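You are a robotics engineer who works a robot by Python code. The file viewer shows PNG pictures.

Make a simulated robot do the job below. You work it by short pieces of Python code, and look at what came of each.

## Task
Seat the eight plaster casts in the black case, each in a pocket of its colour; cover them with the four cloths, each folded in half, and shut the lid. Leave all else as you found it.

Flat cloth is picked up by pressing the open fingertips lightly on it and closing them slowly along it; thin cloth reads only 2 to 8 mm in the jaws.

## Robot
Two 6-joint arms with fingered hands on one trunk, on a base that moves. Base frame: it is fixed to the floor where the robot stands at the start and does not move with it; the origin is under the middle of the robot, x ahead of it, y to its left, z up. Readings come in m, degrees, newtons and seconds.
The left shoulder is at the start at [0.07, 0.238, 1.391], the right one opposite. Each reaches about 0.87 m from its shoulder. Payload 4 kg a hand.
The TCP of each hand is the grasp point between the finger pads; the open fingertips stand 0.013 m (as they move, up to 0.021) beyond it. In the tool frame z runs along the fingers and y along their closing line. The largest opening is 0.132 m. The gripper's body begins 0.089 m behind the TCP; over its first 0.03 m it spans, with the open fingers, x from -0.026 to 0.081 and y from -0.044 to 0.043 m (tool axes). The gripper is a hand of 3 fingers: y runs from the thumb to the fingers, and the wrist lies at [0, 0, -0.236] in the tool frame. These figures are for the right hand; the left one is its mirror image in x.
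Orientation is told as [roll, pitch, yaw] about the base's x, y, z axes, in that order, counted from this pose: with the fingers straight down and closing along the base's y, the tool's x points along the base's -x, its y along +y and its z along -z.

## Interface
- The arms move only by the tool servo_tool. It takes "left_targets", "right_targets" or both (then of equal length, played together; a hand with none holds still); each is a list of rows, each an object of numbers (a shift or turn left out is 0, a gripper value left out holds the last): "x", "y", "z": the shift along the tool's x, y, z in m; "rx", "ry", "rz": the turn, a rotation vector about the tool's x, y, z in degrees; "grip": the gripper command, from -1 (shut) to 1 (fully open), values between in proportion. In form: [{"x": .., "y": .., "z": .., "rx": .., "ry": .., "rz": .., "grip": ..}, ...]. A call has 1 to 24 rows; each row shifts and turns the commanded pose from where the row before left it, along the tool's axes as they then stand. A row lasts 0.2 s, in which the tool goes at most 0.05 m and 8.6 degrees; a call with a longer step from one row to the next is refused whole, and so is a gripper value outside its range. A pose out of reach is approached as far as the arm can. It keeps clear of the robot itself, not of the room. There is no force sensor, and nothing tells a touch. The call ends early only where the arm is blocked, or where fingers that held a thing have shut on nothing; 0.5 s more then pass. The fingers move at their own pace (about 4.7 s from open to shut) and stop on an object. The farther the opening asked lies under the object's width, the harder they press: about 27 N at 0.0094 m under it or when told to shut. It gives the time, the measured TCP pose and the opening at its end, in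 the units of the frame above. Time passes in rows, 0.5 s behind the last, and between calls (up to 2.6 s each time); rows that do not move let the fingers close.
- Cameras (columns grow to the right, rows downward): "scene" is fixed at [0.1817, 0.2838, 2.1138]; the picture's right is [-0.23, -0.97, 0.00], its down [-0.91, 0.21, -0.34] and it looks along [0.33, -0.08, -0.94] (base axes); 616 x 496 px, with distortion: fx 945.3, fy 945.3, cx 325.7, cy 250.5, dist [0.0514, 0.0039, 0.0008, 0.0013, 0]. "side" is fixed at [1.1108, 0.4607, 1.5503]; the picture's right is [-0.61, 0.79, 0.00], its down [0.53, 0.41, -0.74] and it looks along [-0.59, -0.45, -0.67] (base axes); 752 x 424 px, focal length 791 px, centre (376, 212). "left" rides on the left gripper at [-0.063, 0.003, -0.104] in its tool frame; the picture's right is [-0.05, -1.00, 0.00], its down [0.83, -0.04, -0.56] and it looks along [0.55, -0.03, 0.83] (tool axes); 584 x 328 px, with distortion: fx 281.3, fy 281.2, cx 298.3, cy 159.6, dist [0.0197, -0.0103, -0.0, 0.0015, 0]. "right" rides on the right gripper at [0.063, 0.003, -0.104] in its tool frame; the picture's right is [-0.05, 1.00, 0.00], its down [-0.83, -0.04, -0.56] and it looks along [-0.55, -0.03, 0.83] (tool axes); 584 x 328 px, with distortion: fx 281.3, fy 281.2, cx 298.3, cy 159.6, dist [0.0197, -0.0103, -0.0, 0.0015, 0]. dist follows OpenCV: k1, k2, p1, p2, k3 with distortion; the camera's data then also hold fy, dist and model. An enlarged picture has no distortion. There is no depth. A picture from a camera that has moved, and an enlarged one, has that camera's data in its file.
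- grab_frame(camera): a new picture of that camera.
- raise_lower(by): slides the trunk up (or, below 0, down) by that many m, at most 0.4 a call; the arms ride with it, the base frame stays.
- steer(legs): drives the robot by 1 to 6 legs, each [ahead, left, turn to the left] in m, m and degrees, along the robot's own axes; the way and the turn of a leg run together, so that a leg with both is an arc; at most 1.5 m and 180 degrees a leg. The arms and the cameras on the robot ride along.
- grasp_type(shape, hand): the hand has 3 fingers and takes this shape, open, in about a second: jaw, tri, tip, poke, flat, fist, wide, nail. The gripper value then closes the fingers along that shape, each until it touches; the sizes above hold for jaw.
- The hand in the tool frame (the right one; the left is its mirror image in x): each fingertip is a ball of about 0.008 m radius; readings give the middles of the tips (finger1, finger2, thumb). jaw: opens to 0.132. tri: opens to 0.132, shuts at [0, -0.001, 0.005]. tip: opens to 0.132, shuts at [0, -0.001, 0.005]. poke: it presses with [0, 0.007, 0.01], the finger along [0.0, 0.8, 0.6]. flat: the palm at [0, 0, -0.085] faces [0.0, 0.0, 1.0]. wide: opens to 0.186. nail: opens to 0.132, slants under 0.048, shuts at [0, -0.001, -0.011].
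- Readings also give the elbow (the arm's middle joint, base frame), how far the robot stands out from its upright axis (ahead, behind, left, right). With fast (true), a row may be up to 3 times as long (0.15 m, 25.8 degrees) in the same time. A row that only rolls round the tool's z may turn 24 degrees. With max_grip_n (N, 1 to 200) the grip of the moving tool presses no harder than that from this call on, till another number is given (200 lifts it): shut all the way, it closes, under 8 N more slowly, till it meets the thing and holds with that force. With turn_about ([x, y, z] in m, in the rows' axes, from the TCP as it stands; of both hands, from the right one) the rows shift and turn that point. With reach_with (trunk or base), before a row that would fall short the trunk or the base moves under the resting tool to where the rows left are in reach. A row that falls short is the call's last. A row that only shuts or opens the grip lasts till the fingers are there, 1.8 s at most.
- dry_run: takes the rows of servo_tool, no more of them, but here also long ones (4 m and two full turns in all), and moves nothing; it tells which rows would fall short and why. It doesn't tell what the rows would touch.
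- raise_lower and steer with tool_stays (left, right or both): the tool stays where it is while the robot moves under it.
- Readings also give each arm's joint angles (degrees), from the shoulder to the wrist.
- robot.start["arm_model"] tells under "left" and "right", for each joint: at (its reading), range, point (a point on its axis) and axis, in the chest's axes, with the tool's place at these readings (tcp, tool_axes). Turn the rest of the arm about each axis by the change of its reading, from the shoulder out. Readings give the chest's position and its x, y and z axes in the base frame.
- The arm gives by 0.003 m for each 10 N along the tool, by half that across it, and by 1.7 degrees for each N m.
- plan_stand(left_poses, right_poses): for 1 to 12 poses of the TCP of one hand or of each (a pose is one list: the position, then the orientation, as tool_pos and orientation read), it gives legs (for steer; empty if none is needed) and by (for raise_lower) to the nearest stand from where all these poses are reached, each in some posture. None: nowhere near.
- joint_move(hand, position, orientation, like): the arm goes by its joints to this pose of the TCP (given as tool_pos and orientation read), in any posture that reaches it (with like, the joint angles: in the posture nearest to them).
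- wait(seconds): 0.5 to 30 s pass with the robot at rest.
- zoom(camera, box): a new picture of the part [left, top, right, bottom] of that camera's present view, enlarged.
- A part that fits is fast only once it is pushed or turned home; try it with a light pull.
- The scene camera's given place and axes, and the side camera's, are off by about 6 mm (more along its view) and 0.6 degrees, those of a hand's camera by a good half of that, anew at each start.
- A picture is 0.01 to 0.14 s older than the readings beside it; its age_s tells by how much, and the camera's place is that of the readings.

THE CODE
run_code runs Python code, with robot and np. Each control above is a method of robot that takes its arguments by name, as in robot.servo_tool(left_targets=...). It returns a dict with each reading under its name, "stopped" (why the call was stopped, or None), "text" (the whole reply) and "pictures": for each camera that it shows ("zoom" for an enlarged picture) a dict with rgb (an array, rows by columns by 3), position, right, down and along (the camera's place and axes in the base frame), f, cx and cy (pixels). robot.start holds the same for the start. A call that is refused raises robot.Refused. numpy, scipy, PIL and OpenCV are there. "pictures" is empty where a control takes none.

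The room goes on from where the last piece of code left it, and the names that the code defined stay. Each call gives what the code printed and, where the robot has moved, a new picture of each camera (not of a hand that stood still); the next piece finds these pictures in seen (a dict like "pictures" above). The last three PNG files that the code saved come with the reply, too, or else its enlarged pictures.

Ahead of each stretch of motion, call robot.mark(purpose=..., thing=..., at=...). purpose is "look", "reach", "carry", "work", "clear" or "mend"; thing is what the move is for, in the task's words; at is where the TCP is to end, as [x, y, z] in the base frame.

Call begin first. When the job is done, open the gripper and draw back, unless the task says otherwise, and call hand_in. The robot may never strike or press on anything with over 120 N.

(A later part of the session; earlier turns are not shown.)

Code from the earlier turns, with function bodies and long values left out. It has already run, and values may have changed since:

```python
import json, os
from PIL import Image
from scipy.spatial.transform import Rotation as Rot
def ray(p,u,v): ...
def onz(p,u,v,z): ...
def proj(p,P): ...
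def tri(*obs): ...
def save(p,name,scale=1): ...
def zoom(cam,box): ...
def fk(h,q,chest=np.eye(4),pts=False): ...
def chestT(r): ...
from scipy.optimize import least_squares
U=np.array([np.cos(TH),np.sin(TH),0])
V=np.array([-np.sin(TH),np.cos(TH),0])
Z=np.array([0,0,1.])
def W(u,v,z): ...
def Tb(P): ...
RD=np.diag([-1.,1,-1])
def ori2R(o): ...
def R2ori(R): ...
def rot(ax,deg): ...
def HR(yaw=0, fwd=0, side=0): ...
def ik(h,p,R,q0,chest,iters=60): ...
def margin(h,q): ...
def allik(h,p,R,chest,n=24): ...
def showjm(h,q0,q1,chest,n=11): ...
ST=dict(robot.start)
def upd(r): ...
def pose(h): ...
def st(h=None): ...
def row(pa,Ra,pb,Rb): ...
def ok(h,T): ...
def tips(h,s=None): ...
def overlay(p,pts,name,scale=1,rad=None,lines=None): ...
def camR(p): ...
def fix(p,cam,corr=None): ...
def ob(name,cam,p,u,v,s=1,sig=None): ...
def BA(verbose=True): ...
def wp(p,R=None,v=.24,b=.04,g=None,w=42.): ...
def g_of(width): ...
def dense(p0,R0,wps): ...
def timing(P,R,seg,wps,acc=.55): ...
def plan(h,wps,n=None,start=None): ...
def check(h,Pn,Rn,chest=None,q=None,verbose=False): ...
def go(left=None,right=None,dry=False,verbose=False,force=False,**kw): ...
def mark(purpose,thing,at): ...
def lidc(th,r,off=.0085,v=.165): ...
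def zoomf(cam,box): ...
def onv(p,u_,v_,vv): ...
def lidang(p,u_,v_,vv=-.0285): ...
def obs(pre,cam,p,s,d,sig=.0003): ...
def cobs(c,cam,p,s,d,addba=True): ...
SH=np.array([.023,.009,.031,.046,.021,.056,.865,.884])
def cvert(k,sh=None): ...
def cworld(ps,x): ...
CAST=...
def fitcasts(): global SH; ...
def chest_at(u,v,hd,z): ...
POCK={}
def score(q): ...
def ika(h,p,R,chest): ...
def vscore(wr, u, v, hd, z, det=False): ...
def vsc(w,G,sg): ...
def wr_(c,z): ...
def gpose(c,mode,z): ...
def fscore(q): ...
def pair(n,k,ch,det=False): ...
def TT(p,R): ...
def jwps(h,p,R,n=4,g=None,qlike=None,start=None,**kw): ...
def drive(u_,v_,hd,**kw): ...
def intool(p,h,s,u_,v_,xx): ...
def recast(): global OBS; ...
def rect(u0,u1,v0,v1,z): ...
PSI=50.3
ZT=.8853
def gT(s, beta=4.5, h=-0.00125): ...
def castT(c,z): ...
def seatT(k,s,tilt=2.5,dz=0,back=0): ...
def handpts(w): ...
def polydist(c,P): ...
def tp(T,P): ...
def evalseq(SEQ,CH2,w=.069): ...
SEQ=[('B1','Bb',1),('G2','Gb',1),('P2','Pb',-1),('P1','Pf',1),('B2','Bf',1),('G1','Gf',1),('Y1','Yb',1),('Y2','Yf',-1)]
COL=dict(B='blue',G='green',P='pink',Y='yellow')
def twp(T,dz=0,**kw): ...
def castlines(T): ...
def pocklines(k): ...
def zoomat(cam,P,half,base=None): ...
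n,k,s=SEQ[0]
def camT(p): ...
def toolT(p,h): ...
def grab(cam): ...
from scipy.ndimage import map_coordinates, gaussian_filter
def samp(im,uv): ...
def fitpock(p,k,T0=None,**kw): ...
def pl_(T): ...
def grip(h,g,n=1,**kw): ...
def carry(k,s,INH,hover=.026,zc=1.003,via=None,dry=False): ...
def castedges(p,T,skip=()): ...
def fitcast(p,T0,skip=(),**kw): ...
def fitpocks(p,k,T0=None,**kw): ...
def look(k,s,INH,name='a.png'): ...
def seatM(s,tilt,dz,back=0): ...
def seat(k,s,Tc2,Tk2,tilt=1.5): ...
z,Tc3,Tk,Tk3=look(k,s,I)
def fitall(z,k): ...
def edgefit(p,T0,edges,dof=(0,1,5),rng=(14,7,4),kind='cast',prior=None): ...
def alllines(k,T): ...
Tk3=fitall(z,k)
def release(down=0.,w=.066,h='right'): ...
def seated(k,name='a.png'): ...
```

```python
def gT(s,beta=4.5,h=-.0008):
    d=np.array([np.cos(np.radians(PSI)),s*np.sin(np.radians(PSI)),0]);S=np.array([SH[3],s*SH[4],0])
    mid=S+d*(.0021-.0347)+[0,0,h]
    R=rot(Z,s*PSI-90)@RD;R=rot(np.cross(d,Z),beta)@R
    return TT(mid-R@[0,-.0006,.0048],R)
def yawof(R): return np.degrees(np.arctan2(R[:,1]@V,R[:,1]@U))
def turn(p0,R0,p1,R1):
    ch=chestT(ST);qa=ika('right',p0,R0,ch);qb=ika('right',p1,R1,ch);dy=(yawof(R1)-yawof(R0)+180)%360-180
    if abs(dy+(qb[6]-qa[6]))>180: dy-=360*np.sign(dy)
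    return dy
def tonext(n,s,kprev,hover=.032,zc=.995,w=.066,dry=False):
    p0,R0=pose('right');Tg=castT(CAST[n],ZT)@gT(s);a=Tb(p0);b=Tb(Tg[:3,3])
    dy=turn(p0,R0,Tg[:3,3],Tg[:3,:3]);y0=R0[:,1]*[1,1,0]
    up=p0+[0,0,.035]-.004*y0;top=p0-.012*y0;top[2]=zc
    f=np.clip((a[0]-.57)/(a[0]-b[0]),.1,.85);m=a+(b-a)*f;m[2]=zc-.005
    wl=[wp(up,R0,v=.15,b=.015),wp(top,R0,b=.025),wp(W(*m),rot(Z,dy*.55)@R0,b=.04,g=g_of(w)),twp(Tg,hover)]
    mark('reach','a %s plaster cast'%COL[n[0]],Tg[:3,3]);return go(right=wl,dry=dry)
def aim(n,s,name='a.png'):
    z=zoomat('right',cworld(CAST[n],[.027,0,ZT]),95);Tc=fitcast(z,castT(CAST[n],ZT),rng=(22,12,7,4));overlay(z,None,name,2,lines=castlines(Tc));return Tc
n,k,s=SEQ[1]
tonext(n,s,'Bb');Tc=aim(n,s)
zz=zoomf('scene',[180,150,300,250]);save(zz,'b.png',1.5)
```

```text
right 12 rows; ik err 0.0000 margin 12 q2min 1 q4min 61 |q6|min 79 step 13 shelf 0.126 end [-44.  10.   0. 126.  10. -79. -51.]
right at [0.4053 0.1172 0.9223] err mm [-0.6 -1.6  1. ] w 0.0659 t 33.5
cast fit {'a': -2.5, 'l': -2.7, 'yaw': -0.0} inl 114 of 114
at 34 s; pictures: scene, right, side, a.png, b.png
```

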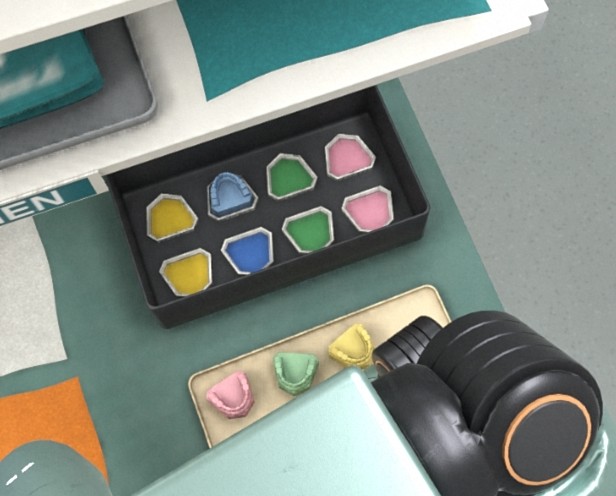

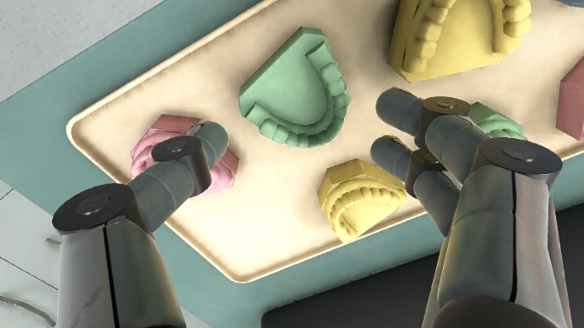

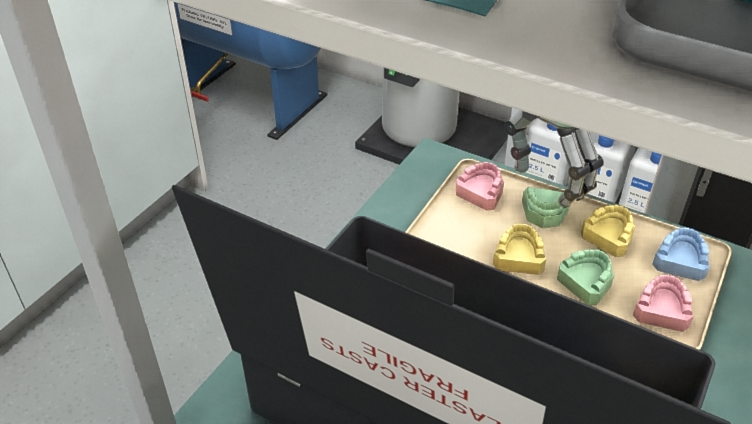

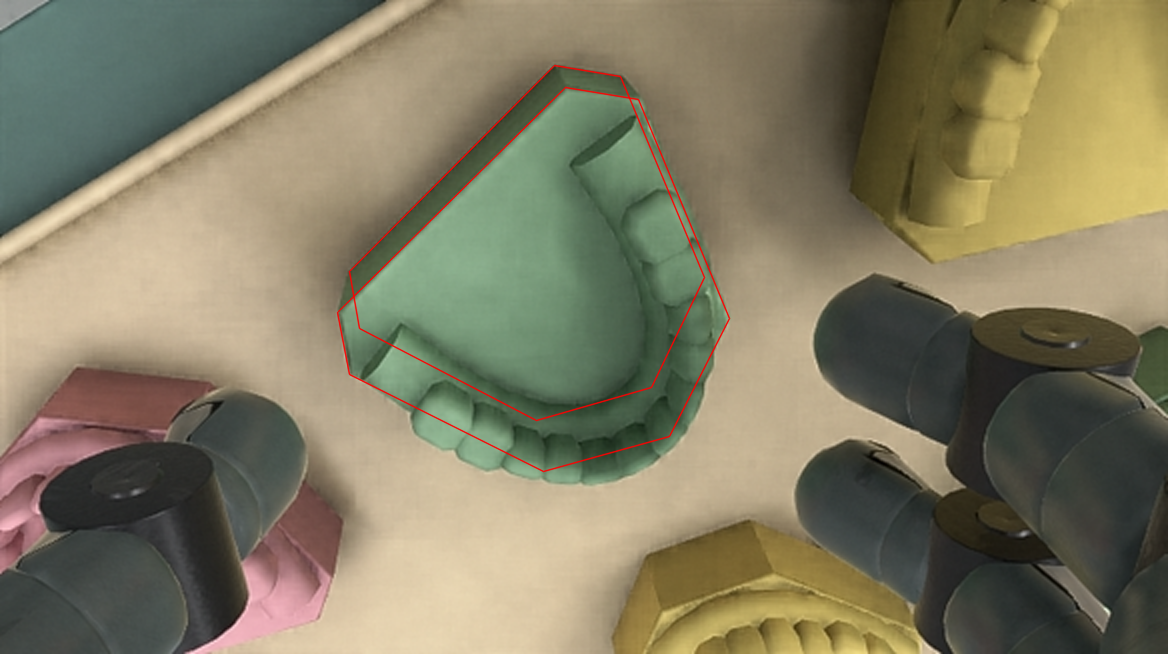

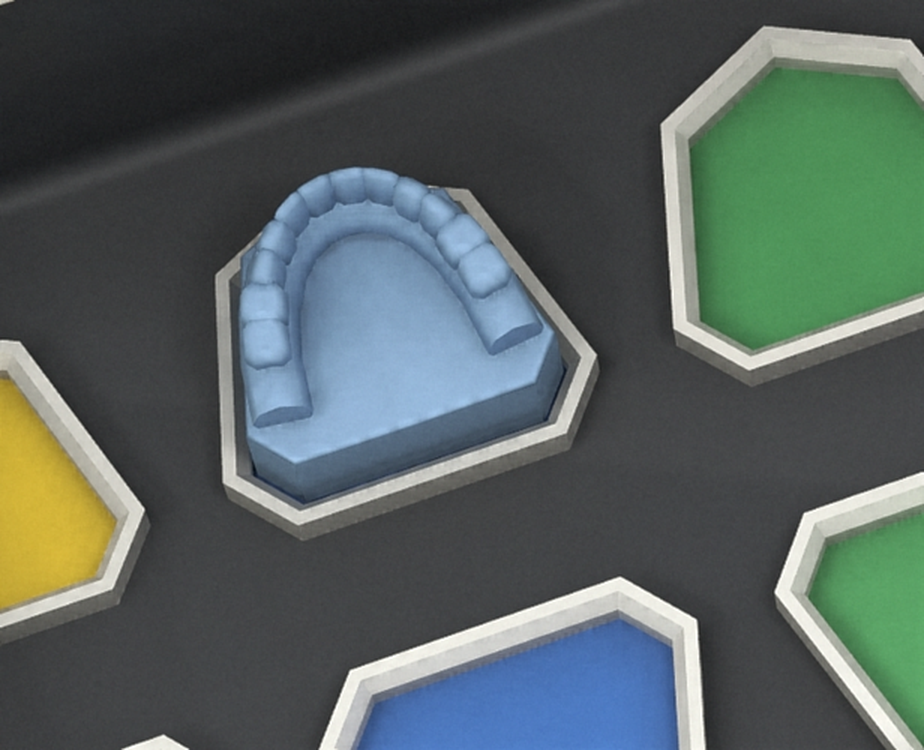

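```python
def go(left=None,right=None,dry=False,verbose=False,force=False,tail=None,**kw):
    H={h:w for h,w in(('left',left),('right',right)) if w}
    n=max(len(plan(h,w)[0]) for h,w in H.items());rows={}
    for h,w in H.items():
        rows[h],Pn,Rn=plan(h,w,n);check(h,Pn,Rn,verbose=verbose)
    if dry or not force:
        rr={h+'_targets':rows[h] if n<=24 else plan(h,H[h],24)[0] for h in H}
        tx=robot.dry_run(**rr)['text']
        if dry: print(tx);return
        if 'fall short' in tx: print(tx);raise RuntimeError('dry run')
    if tail:
        for h in H: rows[h]=rows[h]+[dict(t) for t in tail]
        n+=len(tail)
    k=int(np.ceil(n/24));cuts=np.linspace(0,n,k+1).round().astype(int)
    for a,b in zip(cuts[:-1],cuts[1:]):
        r=upd(robot.servo_tool(**{h+'_targets':rows[h][a:b] for h in H},**kw))
        if r['stopped']: print(r['text']);raise RuntimeError('stopped')
    for h,w in H.items():
        p,R=pose(h);print(h,'at',Tb(p).round(4),'err mm',(Tb(p-w[-1]['p'])*1000).round(1),'w',ST[h+'_gripper_width'],'t',ST['t'])
    return r
def take(n,s,Tc,name='b.png'):
    go(right=[twp(Tc@gT(s),v=.09)],tail=[dict(x=0.),dict(grip=-1.)],max_grip_n=10)
    z=zoomat('right',tp(Tc,np.array([[.027,0,0]]))[0],105);Tc=fitcast(z,Tc,skip=(5,) if s>0 else (0,),rng=(12,7,4,3));overlay(z,tips('right'),name,2,.008,castlines(Tc))
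    print((tp(np.linalg.inv(Tc),tips('right'))*1000).round(1).tolist())
    assert .048<ST['right_gripper_width']<.058
    return np.linalg.inv(Tc)@TT(*pose('right'))
def look(k,s,INH,name='a.png'):
    Tc=TT(*pose('right'))@np.linalg.inv(INH)
    z=zoomat('right',(tp(Tc,np.array([[.025,0,0]]))[0]+cworld(POCK[k],[.025,0,.8745]))/2,135)
    Tc2=fitcast(z,Tc,skip=(5,) if s>0 else (0,),rng=(7,4,3));Tk=fitall(z,k)
    overlay(z,None,name,2,lines=castlines(Tc2)+alllines(k,Tk));return Tc2,Tk
INH=take(n,s,Tc)
mark('carry','a green plaster cast to its green pocket',(seatT(k,s)@INH)[:3,3])
carry(k,s,INH);Tc2,Tk2=look(k,s,INH)
```

```text
right 3 rows; ik err 0.0000 margin 20 q2min 9 q4min 119 |q6|min 74 step 3 shelf 0.290 end [-43.   9.   0. 119.  10. -74. -53.]
right at [0.405  0.1154 0.89  ] err mm [ 0.7 -0.2  0.7] w 0.0522 t 35.7
cast fit {'a': 0.3, 'l': 0.1, 'yaw': -0.2} inl 114 of 114
[[36.3, 30.0, 2.7], [54.7, 12.8, 1.2], [1.7, -31.4, -1.5]]
right 14 rows; ik err 0.0000 margin 12 q2min 9 q4min 66 |q6|min 77 step 10 shelf 0.116 end [ 20.  12.   0.  66.  16. -82. -45.]
right at [0.7633 0.1105 0.9158] err mm [-0.3 -0.8 -0.9] w 0.0488 t 39.1
cast fit {'a': 0.7, 'l': 1.7, 'yaw': 1.0} inl 67 of 114
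pocket fit {'a': 0.4, 'l': -4.0, 'yaw': 0.0} inl 121 of 225
pocket fit {'a': 0.2, 'l': 0.0, 'z': -0.0, 'yaw': 0.0} inl 391 of 711
at 39 s; pictures: scene, right, side, b.png, a.png
```

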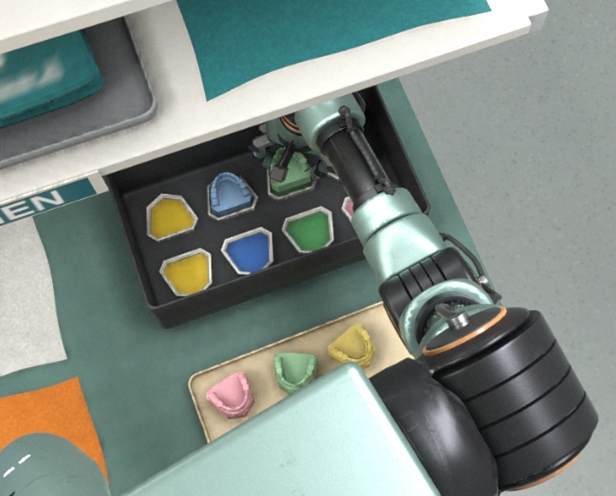

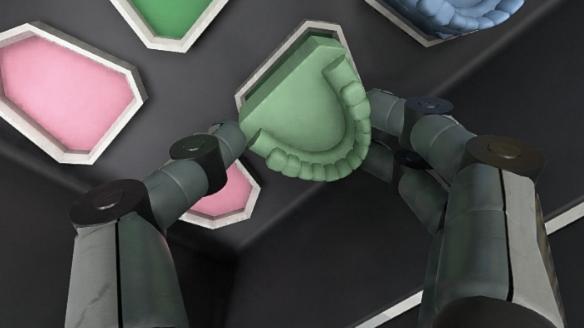

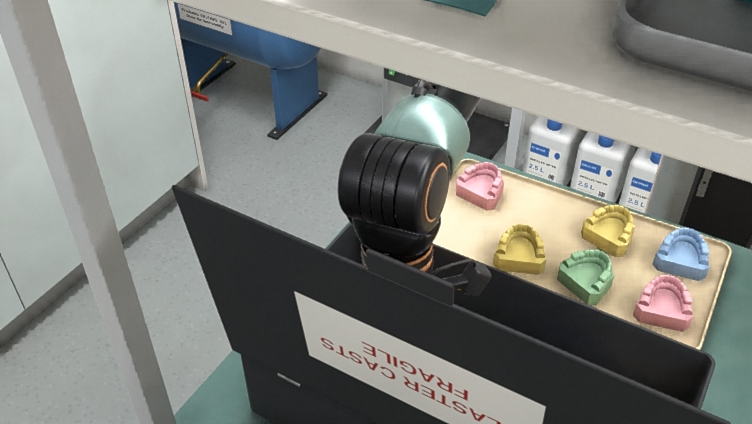

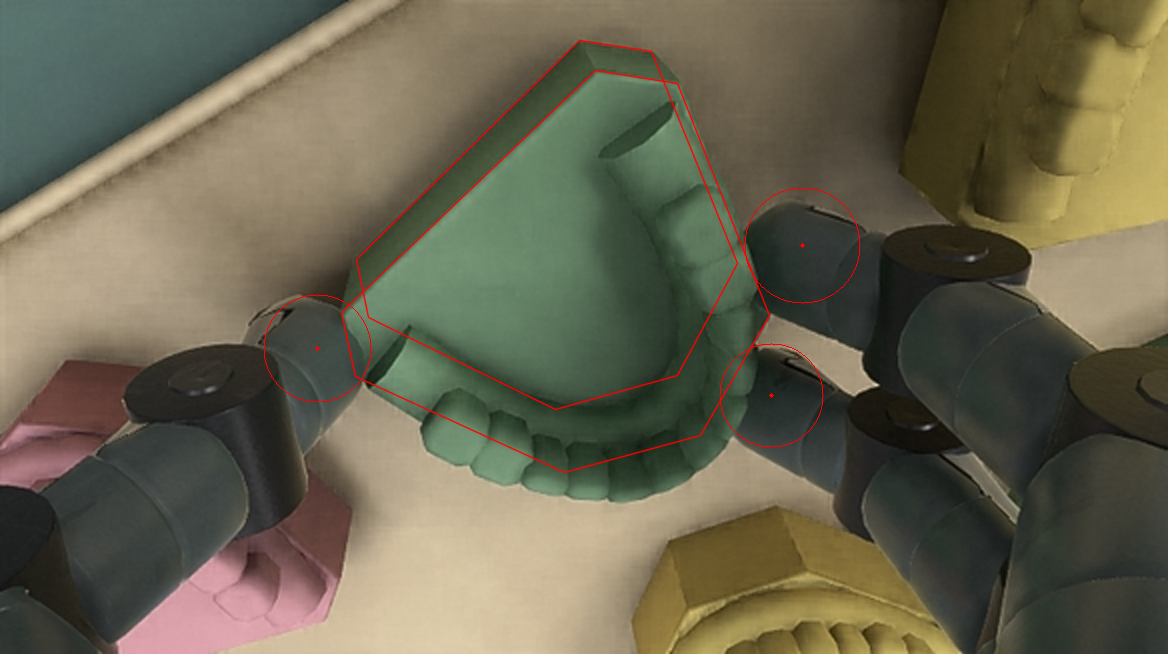

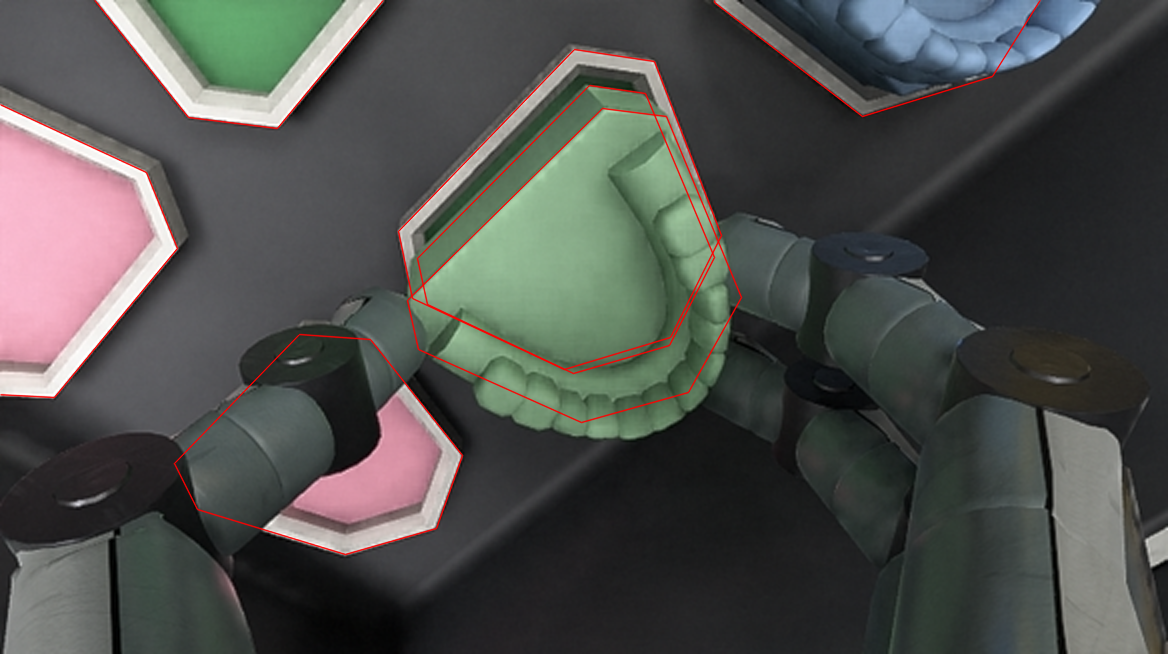

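```python
zc_=zoomf('right',[215,20,395,195]);print(ST['right_fingertips'])
save(zc_,'a.png',2.5)
fs=sorted(os.listdir('pics'));print(fs[-14:])
```

```text
[[0.0119, 0.0329, 0.0048], [-0.0122, 0.0318, 0.0051], [0.0002, -0.0332, 0.0042]]
['145_right.json', '145_right.png', '146_zoom.json', '146_zoom.png', '147_left.json', '147_left.png', '147_right.json', '147_right.png', '147_scene.json', '147_scene.png', '147_side.json', '147_side.png', '148_zoom.json', '148_zoom.png']
at 39 s; pictures: a.png
```

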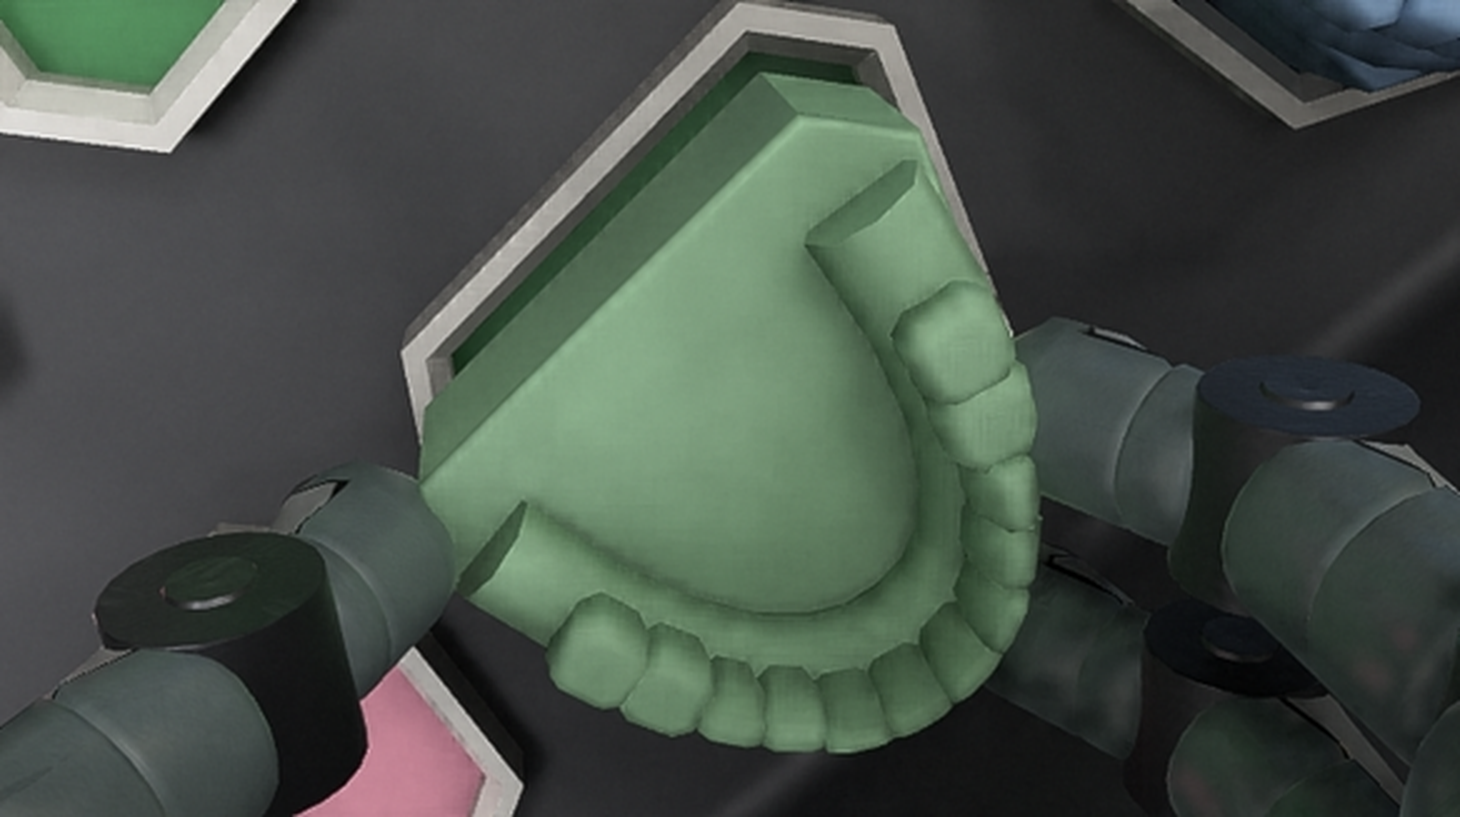

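```python
def loadpic(stem,cam):
    d=json.load(open('pics/'+stem+'.json'));d={k:(np.array(v) if isinstance(v,list) else v) for k,v in d.items()};d['rgb']=np.array(Image.open('pics/'+stem+'.png').convert('RGB'));return fix(d,cam)
print([f for f in fs if 'zoom.png' in f][-5:]);zt_=loadpic([f for f in fs if 'zoom.png' in f][-3][:-4],'right');print(zt_['f'],zt_['position'])
Tt=toolT(zt_,'right')@np.linalg.inv(INH)
def back(p,T,a,b,s,h):
    o_,d=ray(p,(a+.5)/s-.5,(b+.5)/s-.5);Ti=np.linalg.inv(T);o_=tp(Ti,o_[None])[0];d=Ti[:3,:3]@d;return o_+d*(h-o_[2])/d[2]
FE=[((595,71),0,(798,115)),((580,41),-.019,(762,72)),((678,84),0,(918,129)),((652,52),-.019,(866,86)),((343,315),0,(421,484)),((357,260),-.019,(427,405)),
((598,156),.003,(806,242)),((409,325),.002,(524,502)),((673,101),.003,(914,160)),((369,386),.003,(466,597)),((610,499),.013,(826,750)),((566,494),.013,(763,745)),((523,479),.012,(698,730)),((472,460),.011,(622,707))]
P3_=np.array([back(zt_,Tt,*a,2,h) for a,h,b in FE]);uv=(np.array([b for a,h,b in FE])+.5)/2.5-.5
T0=TT(*pose('right'))@np.linalg.inv(INH)
def pnp(p,T0,P,uv):
    piv=np.array([.025,0,0])
    def Tx(x): R=Rot.from_rotvec(x[3:]).as_matrix();return T0@TT(piv-R@piv+x[:3],R)
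    s=least_squares(lambda x:(proj(p,tp(Tx(x),P))-uv).ravel(),np.zeros(6),x_scale=[.001]*3+[.02]*3,loss='soft_l1');print('pnp mm',(s.x[:3]*1000).round(1),'deg',np.degrees(s.x[3:]).round(1),'res',np.abs(s.fun).reshape(-1,2).max(1).round(1));return Tx(s.x)
Tc2=pnp(zc_,T0,P3_,uv);overlay(zc_,tips('right'),'a.png',2.5,.008,castlines(Tc2))
print((tp(np.linalg.inv(Tc2),tips('right'))*1000).round(1))
```

```text
['136_zoom.png', '137_zoom.png', '142_zoom.png', '146_zoom.png', '148_zoom.png']
439.6 [0.3269 0.1771 0.9992]
pnp mm [ 0.9  1.5 -1.6] deg [-2.6  2.8  0.1] res [0.2 0.4 1.5 0.3 2.5 0.9 0.4 0.8 0.8 1.6 0.4 0.3 1.6 2.5]
[[ 34.2  26.3   5.5]
 [ 52.   10.1   5.3]
 [  1.4 -31.7  -2.8]]
at 39 s; pictures: a.png
```

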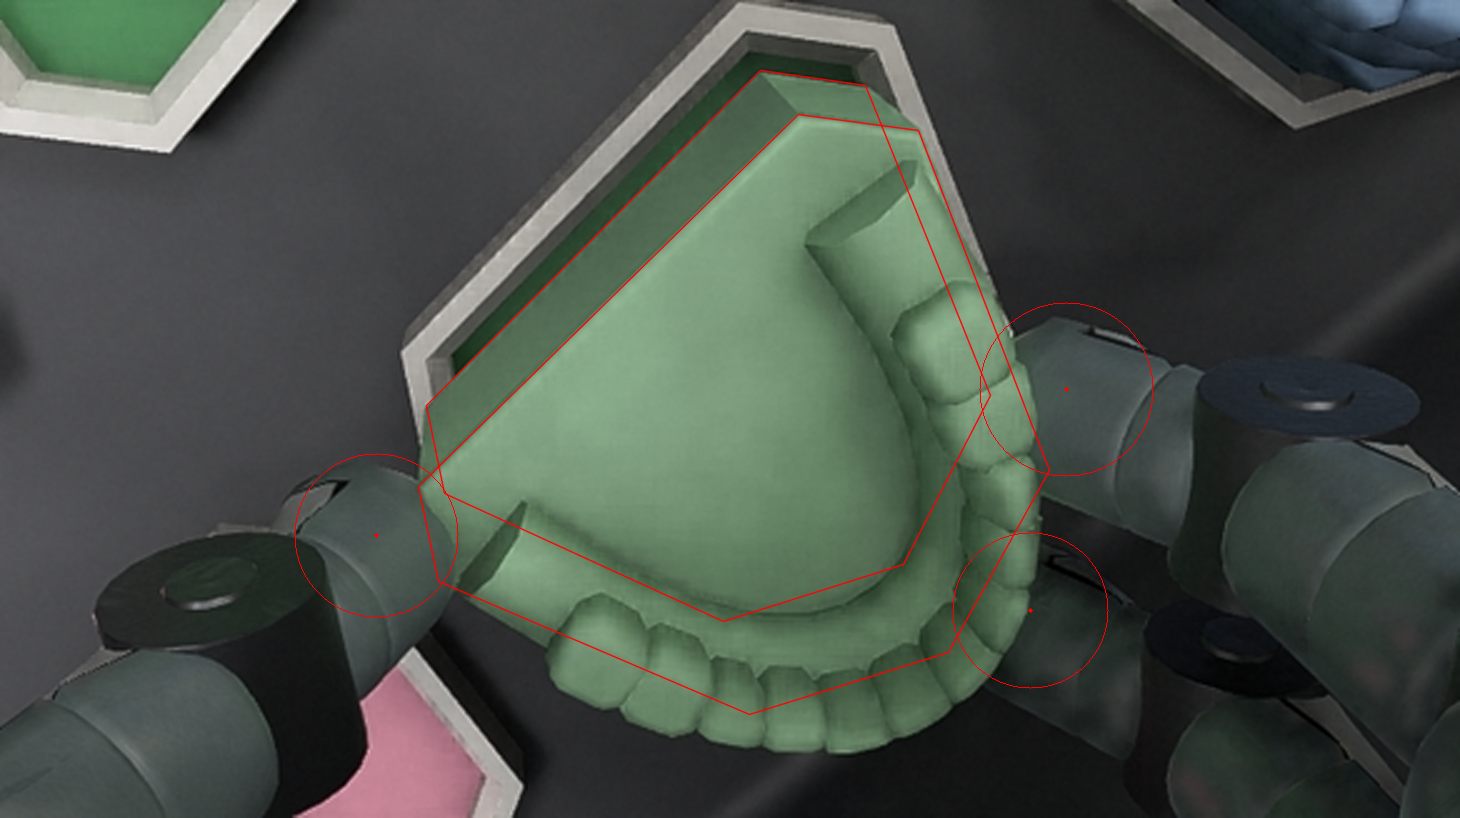

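```python
def seat(k,s,Tc2,Tk2,tilt=1.0,dz=None):
    I=np.linalg.inv(Tc2)@TT(*pose('right'));zt=tp(np.linalg.inv(Tc2),tips('right'))[:,2]
    if dz is None: dz=max(0.,-zt[2]-.0035,-zt[:2].min()-.0042-np.radians(tilt)*.06)
    print('tips z',(zt*1000).round(1),'dz',round(dz*1000,1))
    go(right=[twp(Tk2@seatM(s,tilt,.013)@I,v=.08,b=.004),twp(Tk2@seatM(s,tilt,dz)@I,v=.03)])
    return I
I=seat(k,s,Tc2,Tk2,tilt=.5)
Tc3,Tk3=look(k,s,I)
print(((np.linalg.inv(Tk3)@Tc3)@[.025,0,-.0105,1]-[.025,0,0,0])[:3]*1000)
```

```text
tips z [ 5.5  5.3 -2.8] dz 0.0
right 4 rows; ik err 0.0000 margin 35 q2min 12 q4min 61 |q6|min 76 step 1 shelf 0.206 end [ 20.  12.   0.  61.  17. -76. -47.]
right at [0.7677 0.1104 0.8914] err mm [1.1 0.4 0.3] w 0.0488 t 40.2
cast fit {'a': -0.2, 'l': 0.1, 'yaw': 0.2} inl 89 of 114
pocket fit {'a': 0.2, 'l': -3.5, 'yaw': 0.2} inl 108 of 225
pocket fit {'a': 0.5, 'l': 0.2, 'z': -1.7, 'yaw': -0.1} inl 343 of 654
[ 0.6618 -0.2599  2.2325]
at 40 s; pictures: scene, right, side, a.png
```

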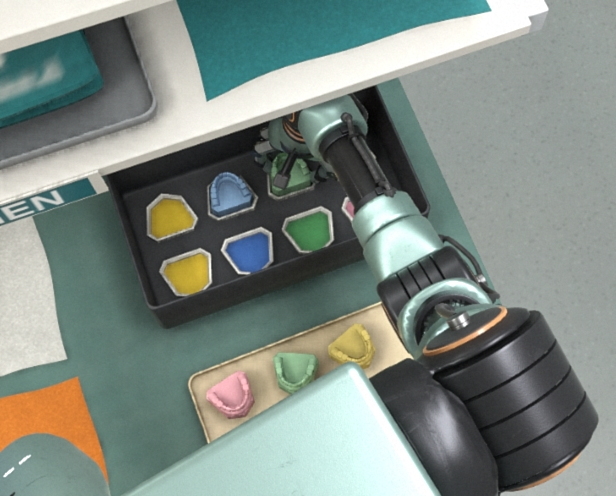

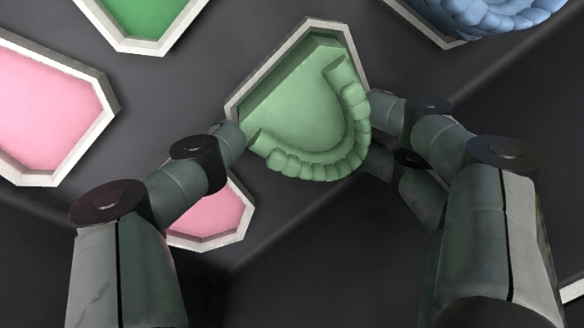

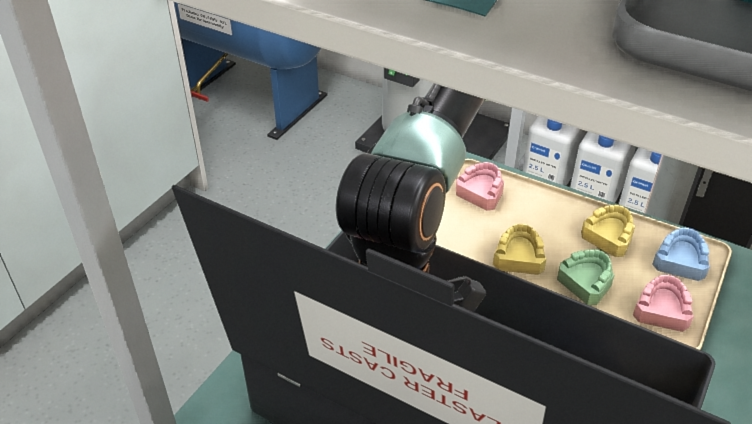

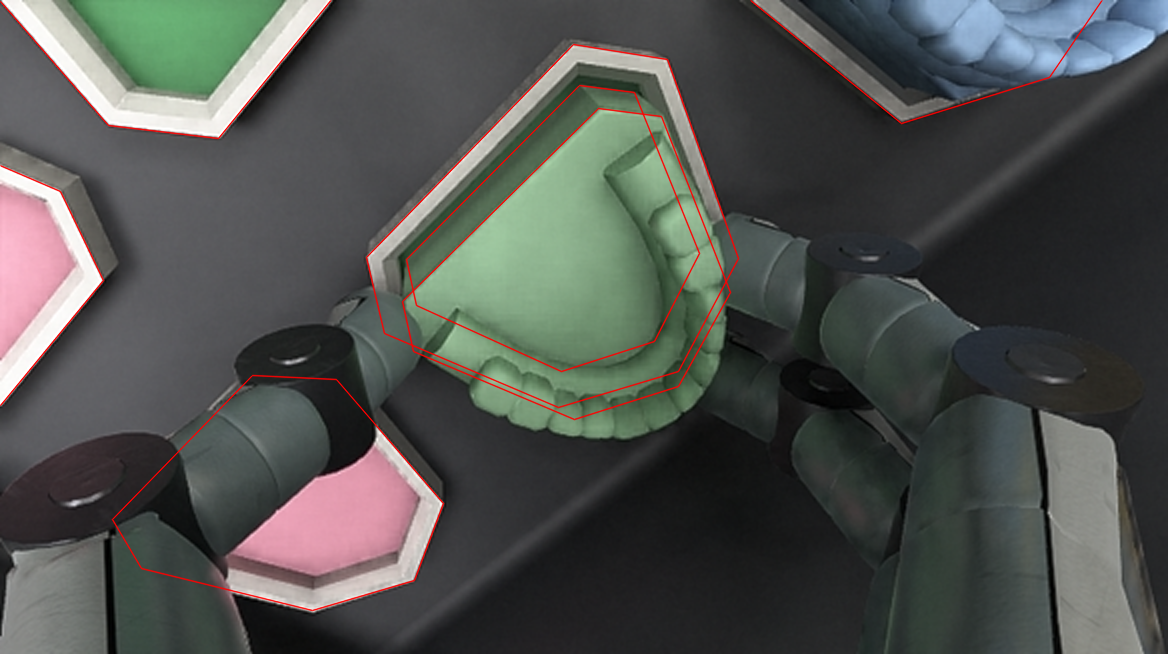

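```python
mark('clear','the seated green cast',pose('right')[0]+[0,0,.11])
release(.0018,.064)
_gT=gT
def gT(s,beta=4.5,h=-.003): return _gT(s,beta,h)
n,k,s=SEQ[2]
tonext(n,s,'Gb');Tc=aim(n,s)
zz=zoomf('scene',[200,135,340,245]);save(zz,'b.png',1.5)
```

```text
w 0.0651 t 41.5
right 13 rows; ik err 0.0000 margin 18 q2min 13 q4min 65 |q6|min 70 step 10 shelf 0.127 end [-47.  39.   0. 121.  32. -70. -92.]
right at [0.4095 0.0324 0.9199] err mm [-1.3 -0.6  0.8] w 0.0651 t 44.6
cast fit {'a': -0.1, 'l': 1.7, 'yaw': -0.1} inl 160 of 183
at 45 s; pictures: scene, right, side, a.png, b.png
```

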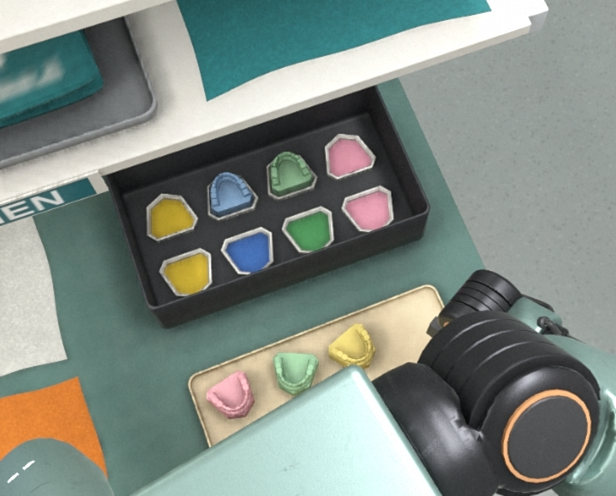

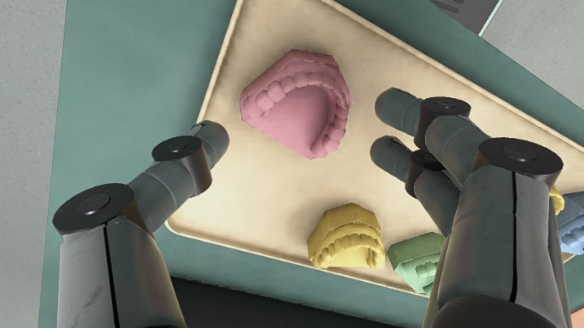

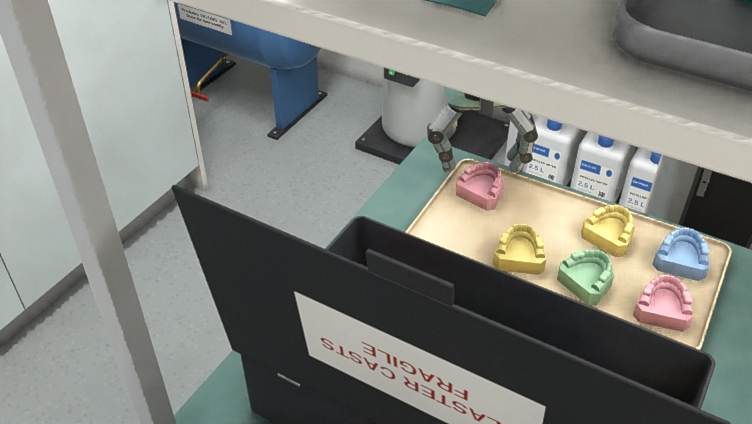

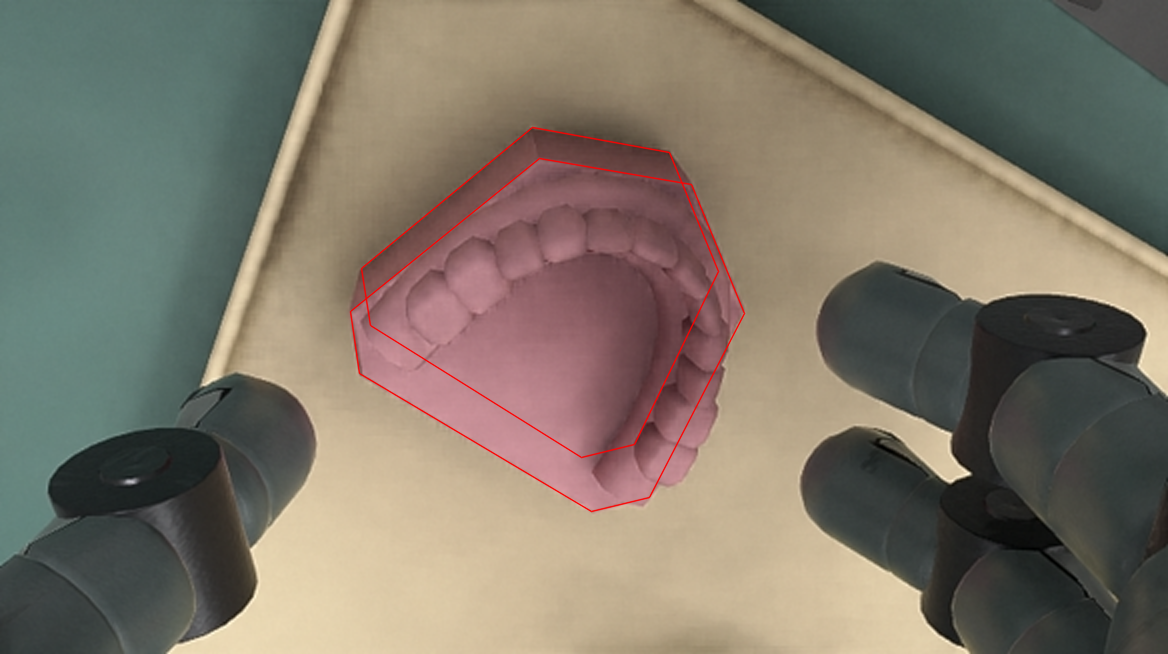

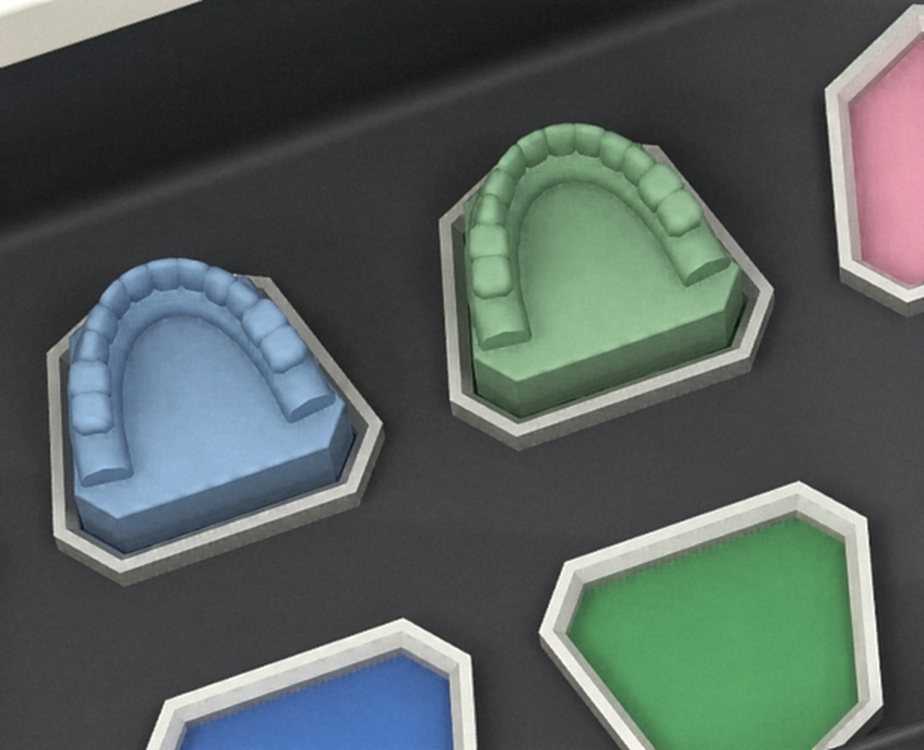

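```python
INH=take(n,s,Tc)
mark('carry','a pink plaster cast to its pink pocket',(seatT(k,s)@INH)[:3,3])
carry(k,s,INH);Tc2,Tk2=look(k,s,INH)
```

```text
right 3 rows; ik err 0.0000 margin 20 q2min 32 q4min 115 |q6|min 69 step 3 shelf 0.277 end [-43.  32.   0. 115.  29. -69. -98.]
right at [0.4115 0.0314 0.8878] err mm [0.9 0.1 0.7] w 0.0529 t 46.7
cast fit {'a': -1.1, 'l': 0.2, 'yaw': 0.6} inl 152 of 173
[[56.2, -16.4, 0.3], [34.8, -30.3, 0.2], [1.5, 31.0, -4.6]]
right 26 rows; ik err 0.0000 margin 16 q2min 15 q4min 65 |q6|min 70 step 9 shelf 0.117 end [ 20.  15.   0.  65.   8. -82.  56.]
right at [0.7633 0.0383 0.913 ] err mm [ 0.2 -1.7 -1.6] w 0.0525 t 53.3
cast fit {'a': 1.0, 'l': 0.6, 'yaw': -0.1} inl 168 of 173
pocket fit {'a': -0.2, 'l': -1.5, 'yaw': -0.2} inl 78 of 225
pocket fit {'a': 0.0, 'l': 0.3, 'z': -0.2, 'yaw': 0.3} inl 333 of 692
at 53 s; pictures: scene, right, side, b.png, a.png
```

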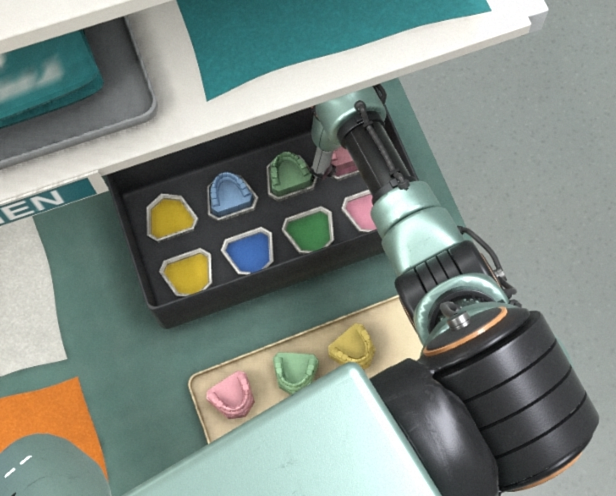

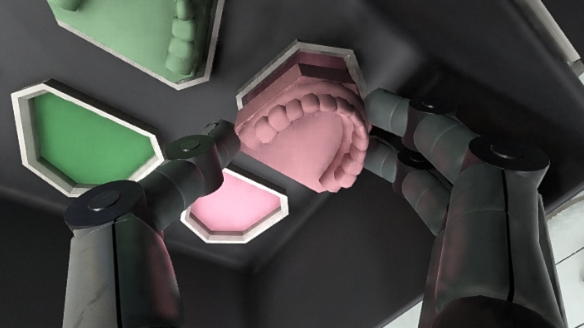

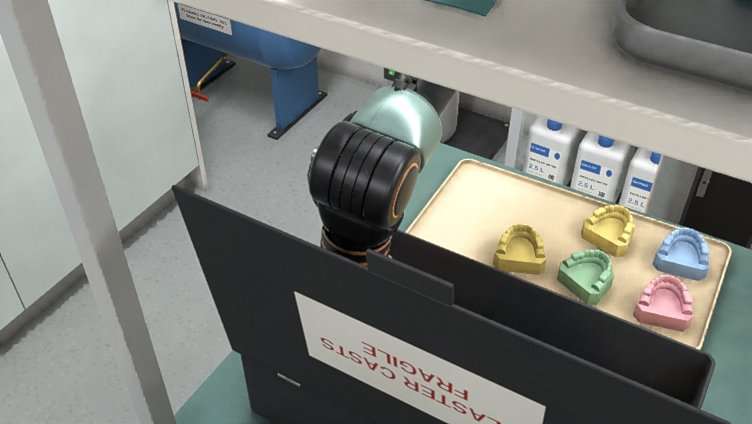

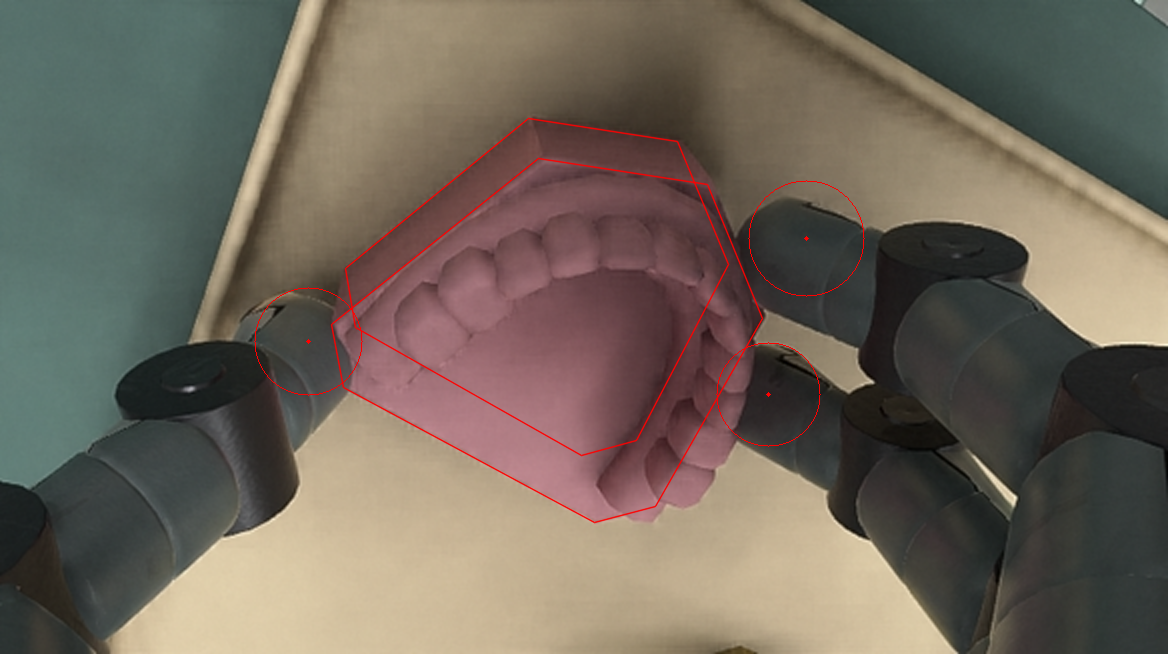

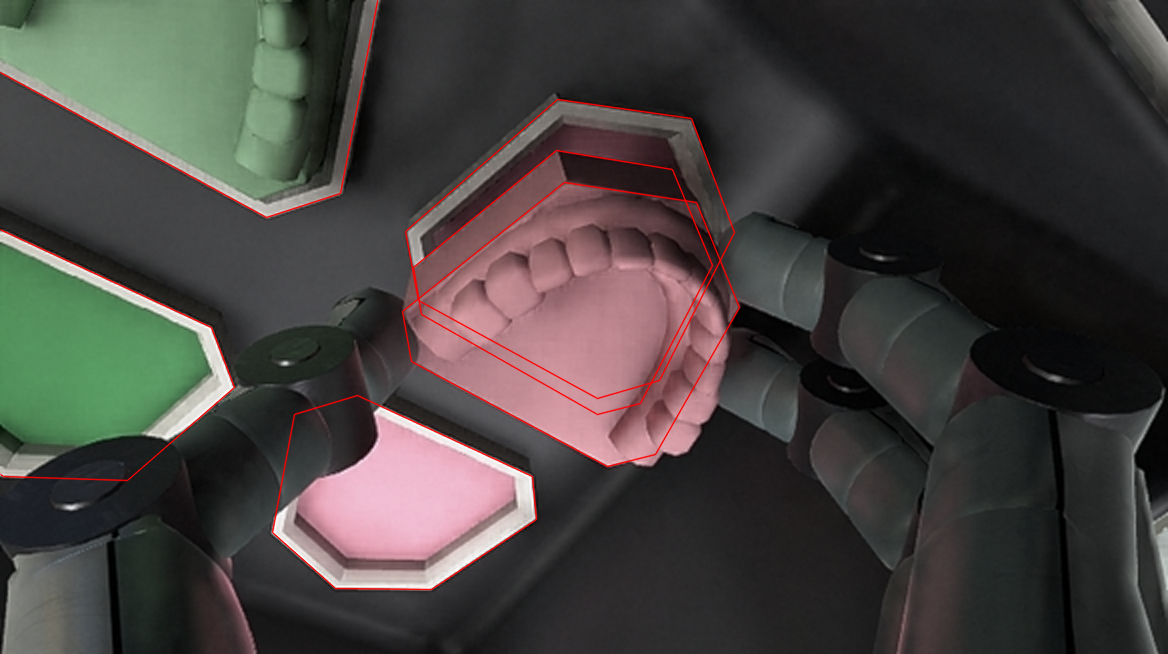

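```python
def wallclear(k,s,Tc2,tilt,w):
    I=np.linalg.inv(Tc2)@TT(*pose('right'));P=Tb(tp(castT(POCK[k],.8745)@seatM(s,tilt,.002)@I,handpts(w)))
    return (np.array([(P[:,0]-.617).min(),(.8265-P[:,0]).min(),(P[:,1]+.0238).min(),(.3555-P[:,1]).min()])*1000).round(1)
print(wallclear(k,s,Tc2,2.,.0525),wallclear(k,s,Tc2,2.,.062))
I=seat(k,s,Tc2,Tk2,tilt=2.)
Tc3,Tk3=look(k,s,I)
print(((np.linalg.inv(Tk3)@Tc3)@[.025,0,-.0105,1]-[.025,0,0,0])[:3]*1000)
```

```text
[ 96.1   9.    1.9 258.8] [ 95.7   8.6   1.4 258.2]
tips z [-0.6  0.2 -4.6] dz 1.1
right 4 rows; ik err 0.0000 margin 35 q2min 15 q4min 58 |q6|min 77 step 2 shelf 0.204 end [ 21.  15.   0.  58.   9. -77.  54.]
right at [0.7649 0.0342 0.8892] err mm [-0.3 -0.1 -0.2] w 0.0525 t 54.6
cast fit {'a': 0.1, 'l': 0.2, 'yaw': 0.1} inl 107 of 173
pocket fit {'a': -0.1, 'l': -1.5, 'yaw': -0.1} inl 70 of 225
pocket fit {'a': -0.1, 'l': 0.0, 'z': -0.8, 'yaw': 0.2} inl 262 of 612
[-0.4149  0.5695  2.619 ]
at 55 s; pictures: scene, right, side, a.png
```

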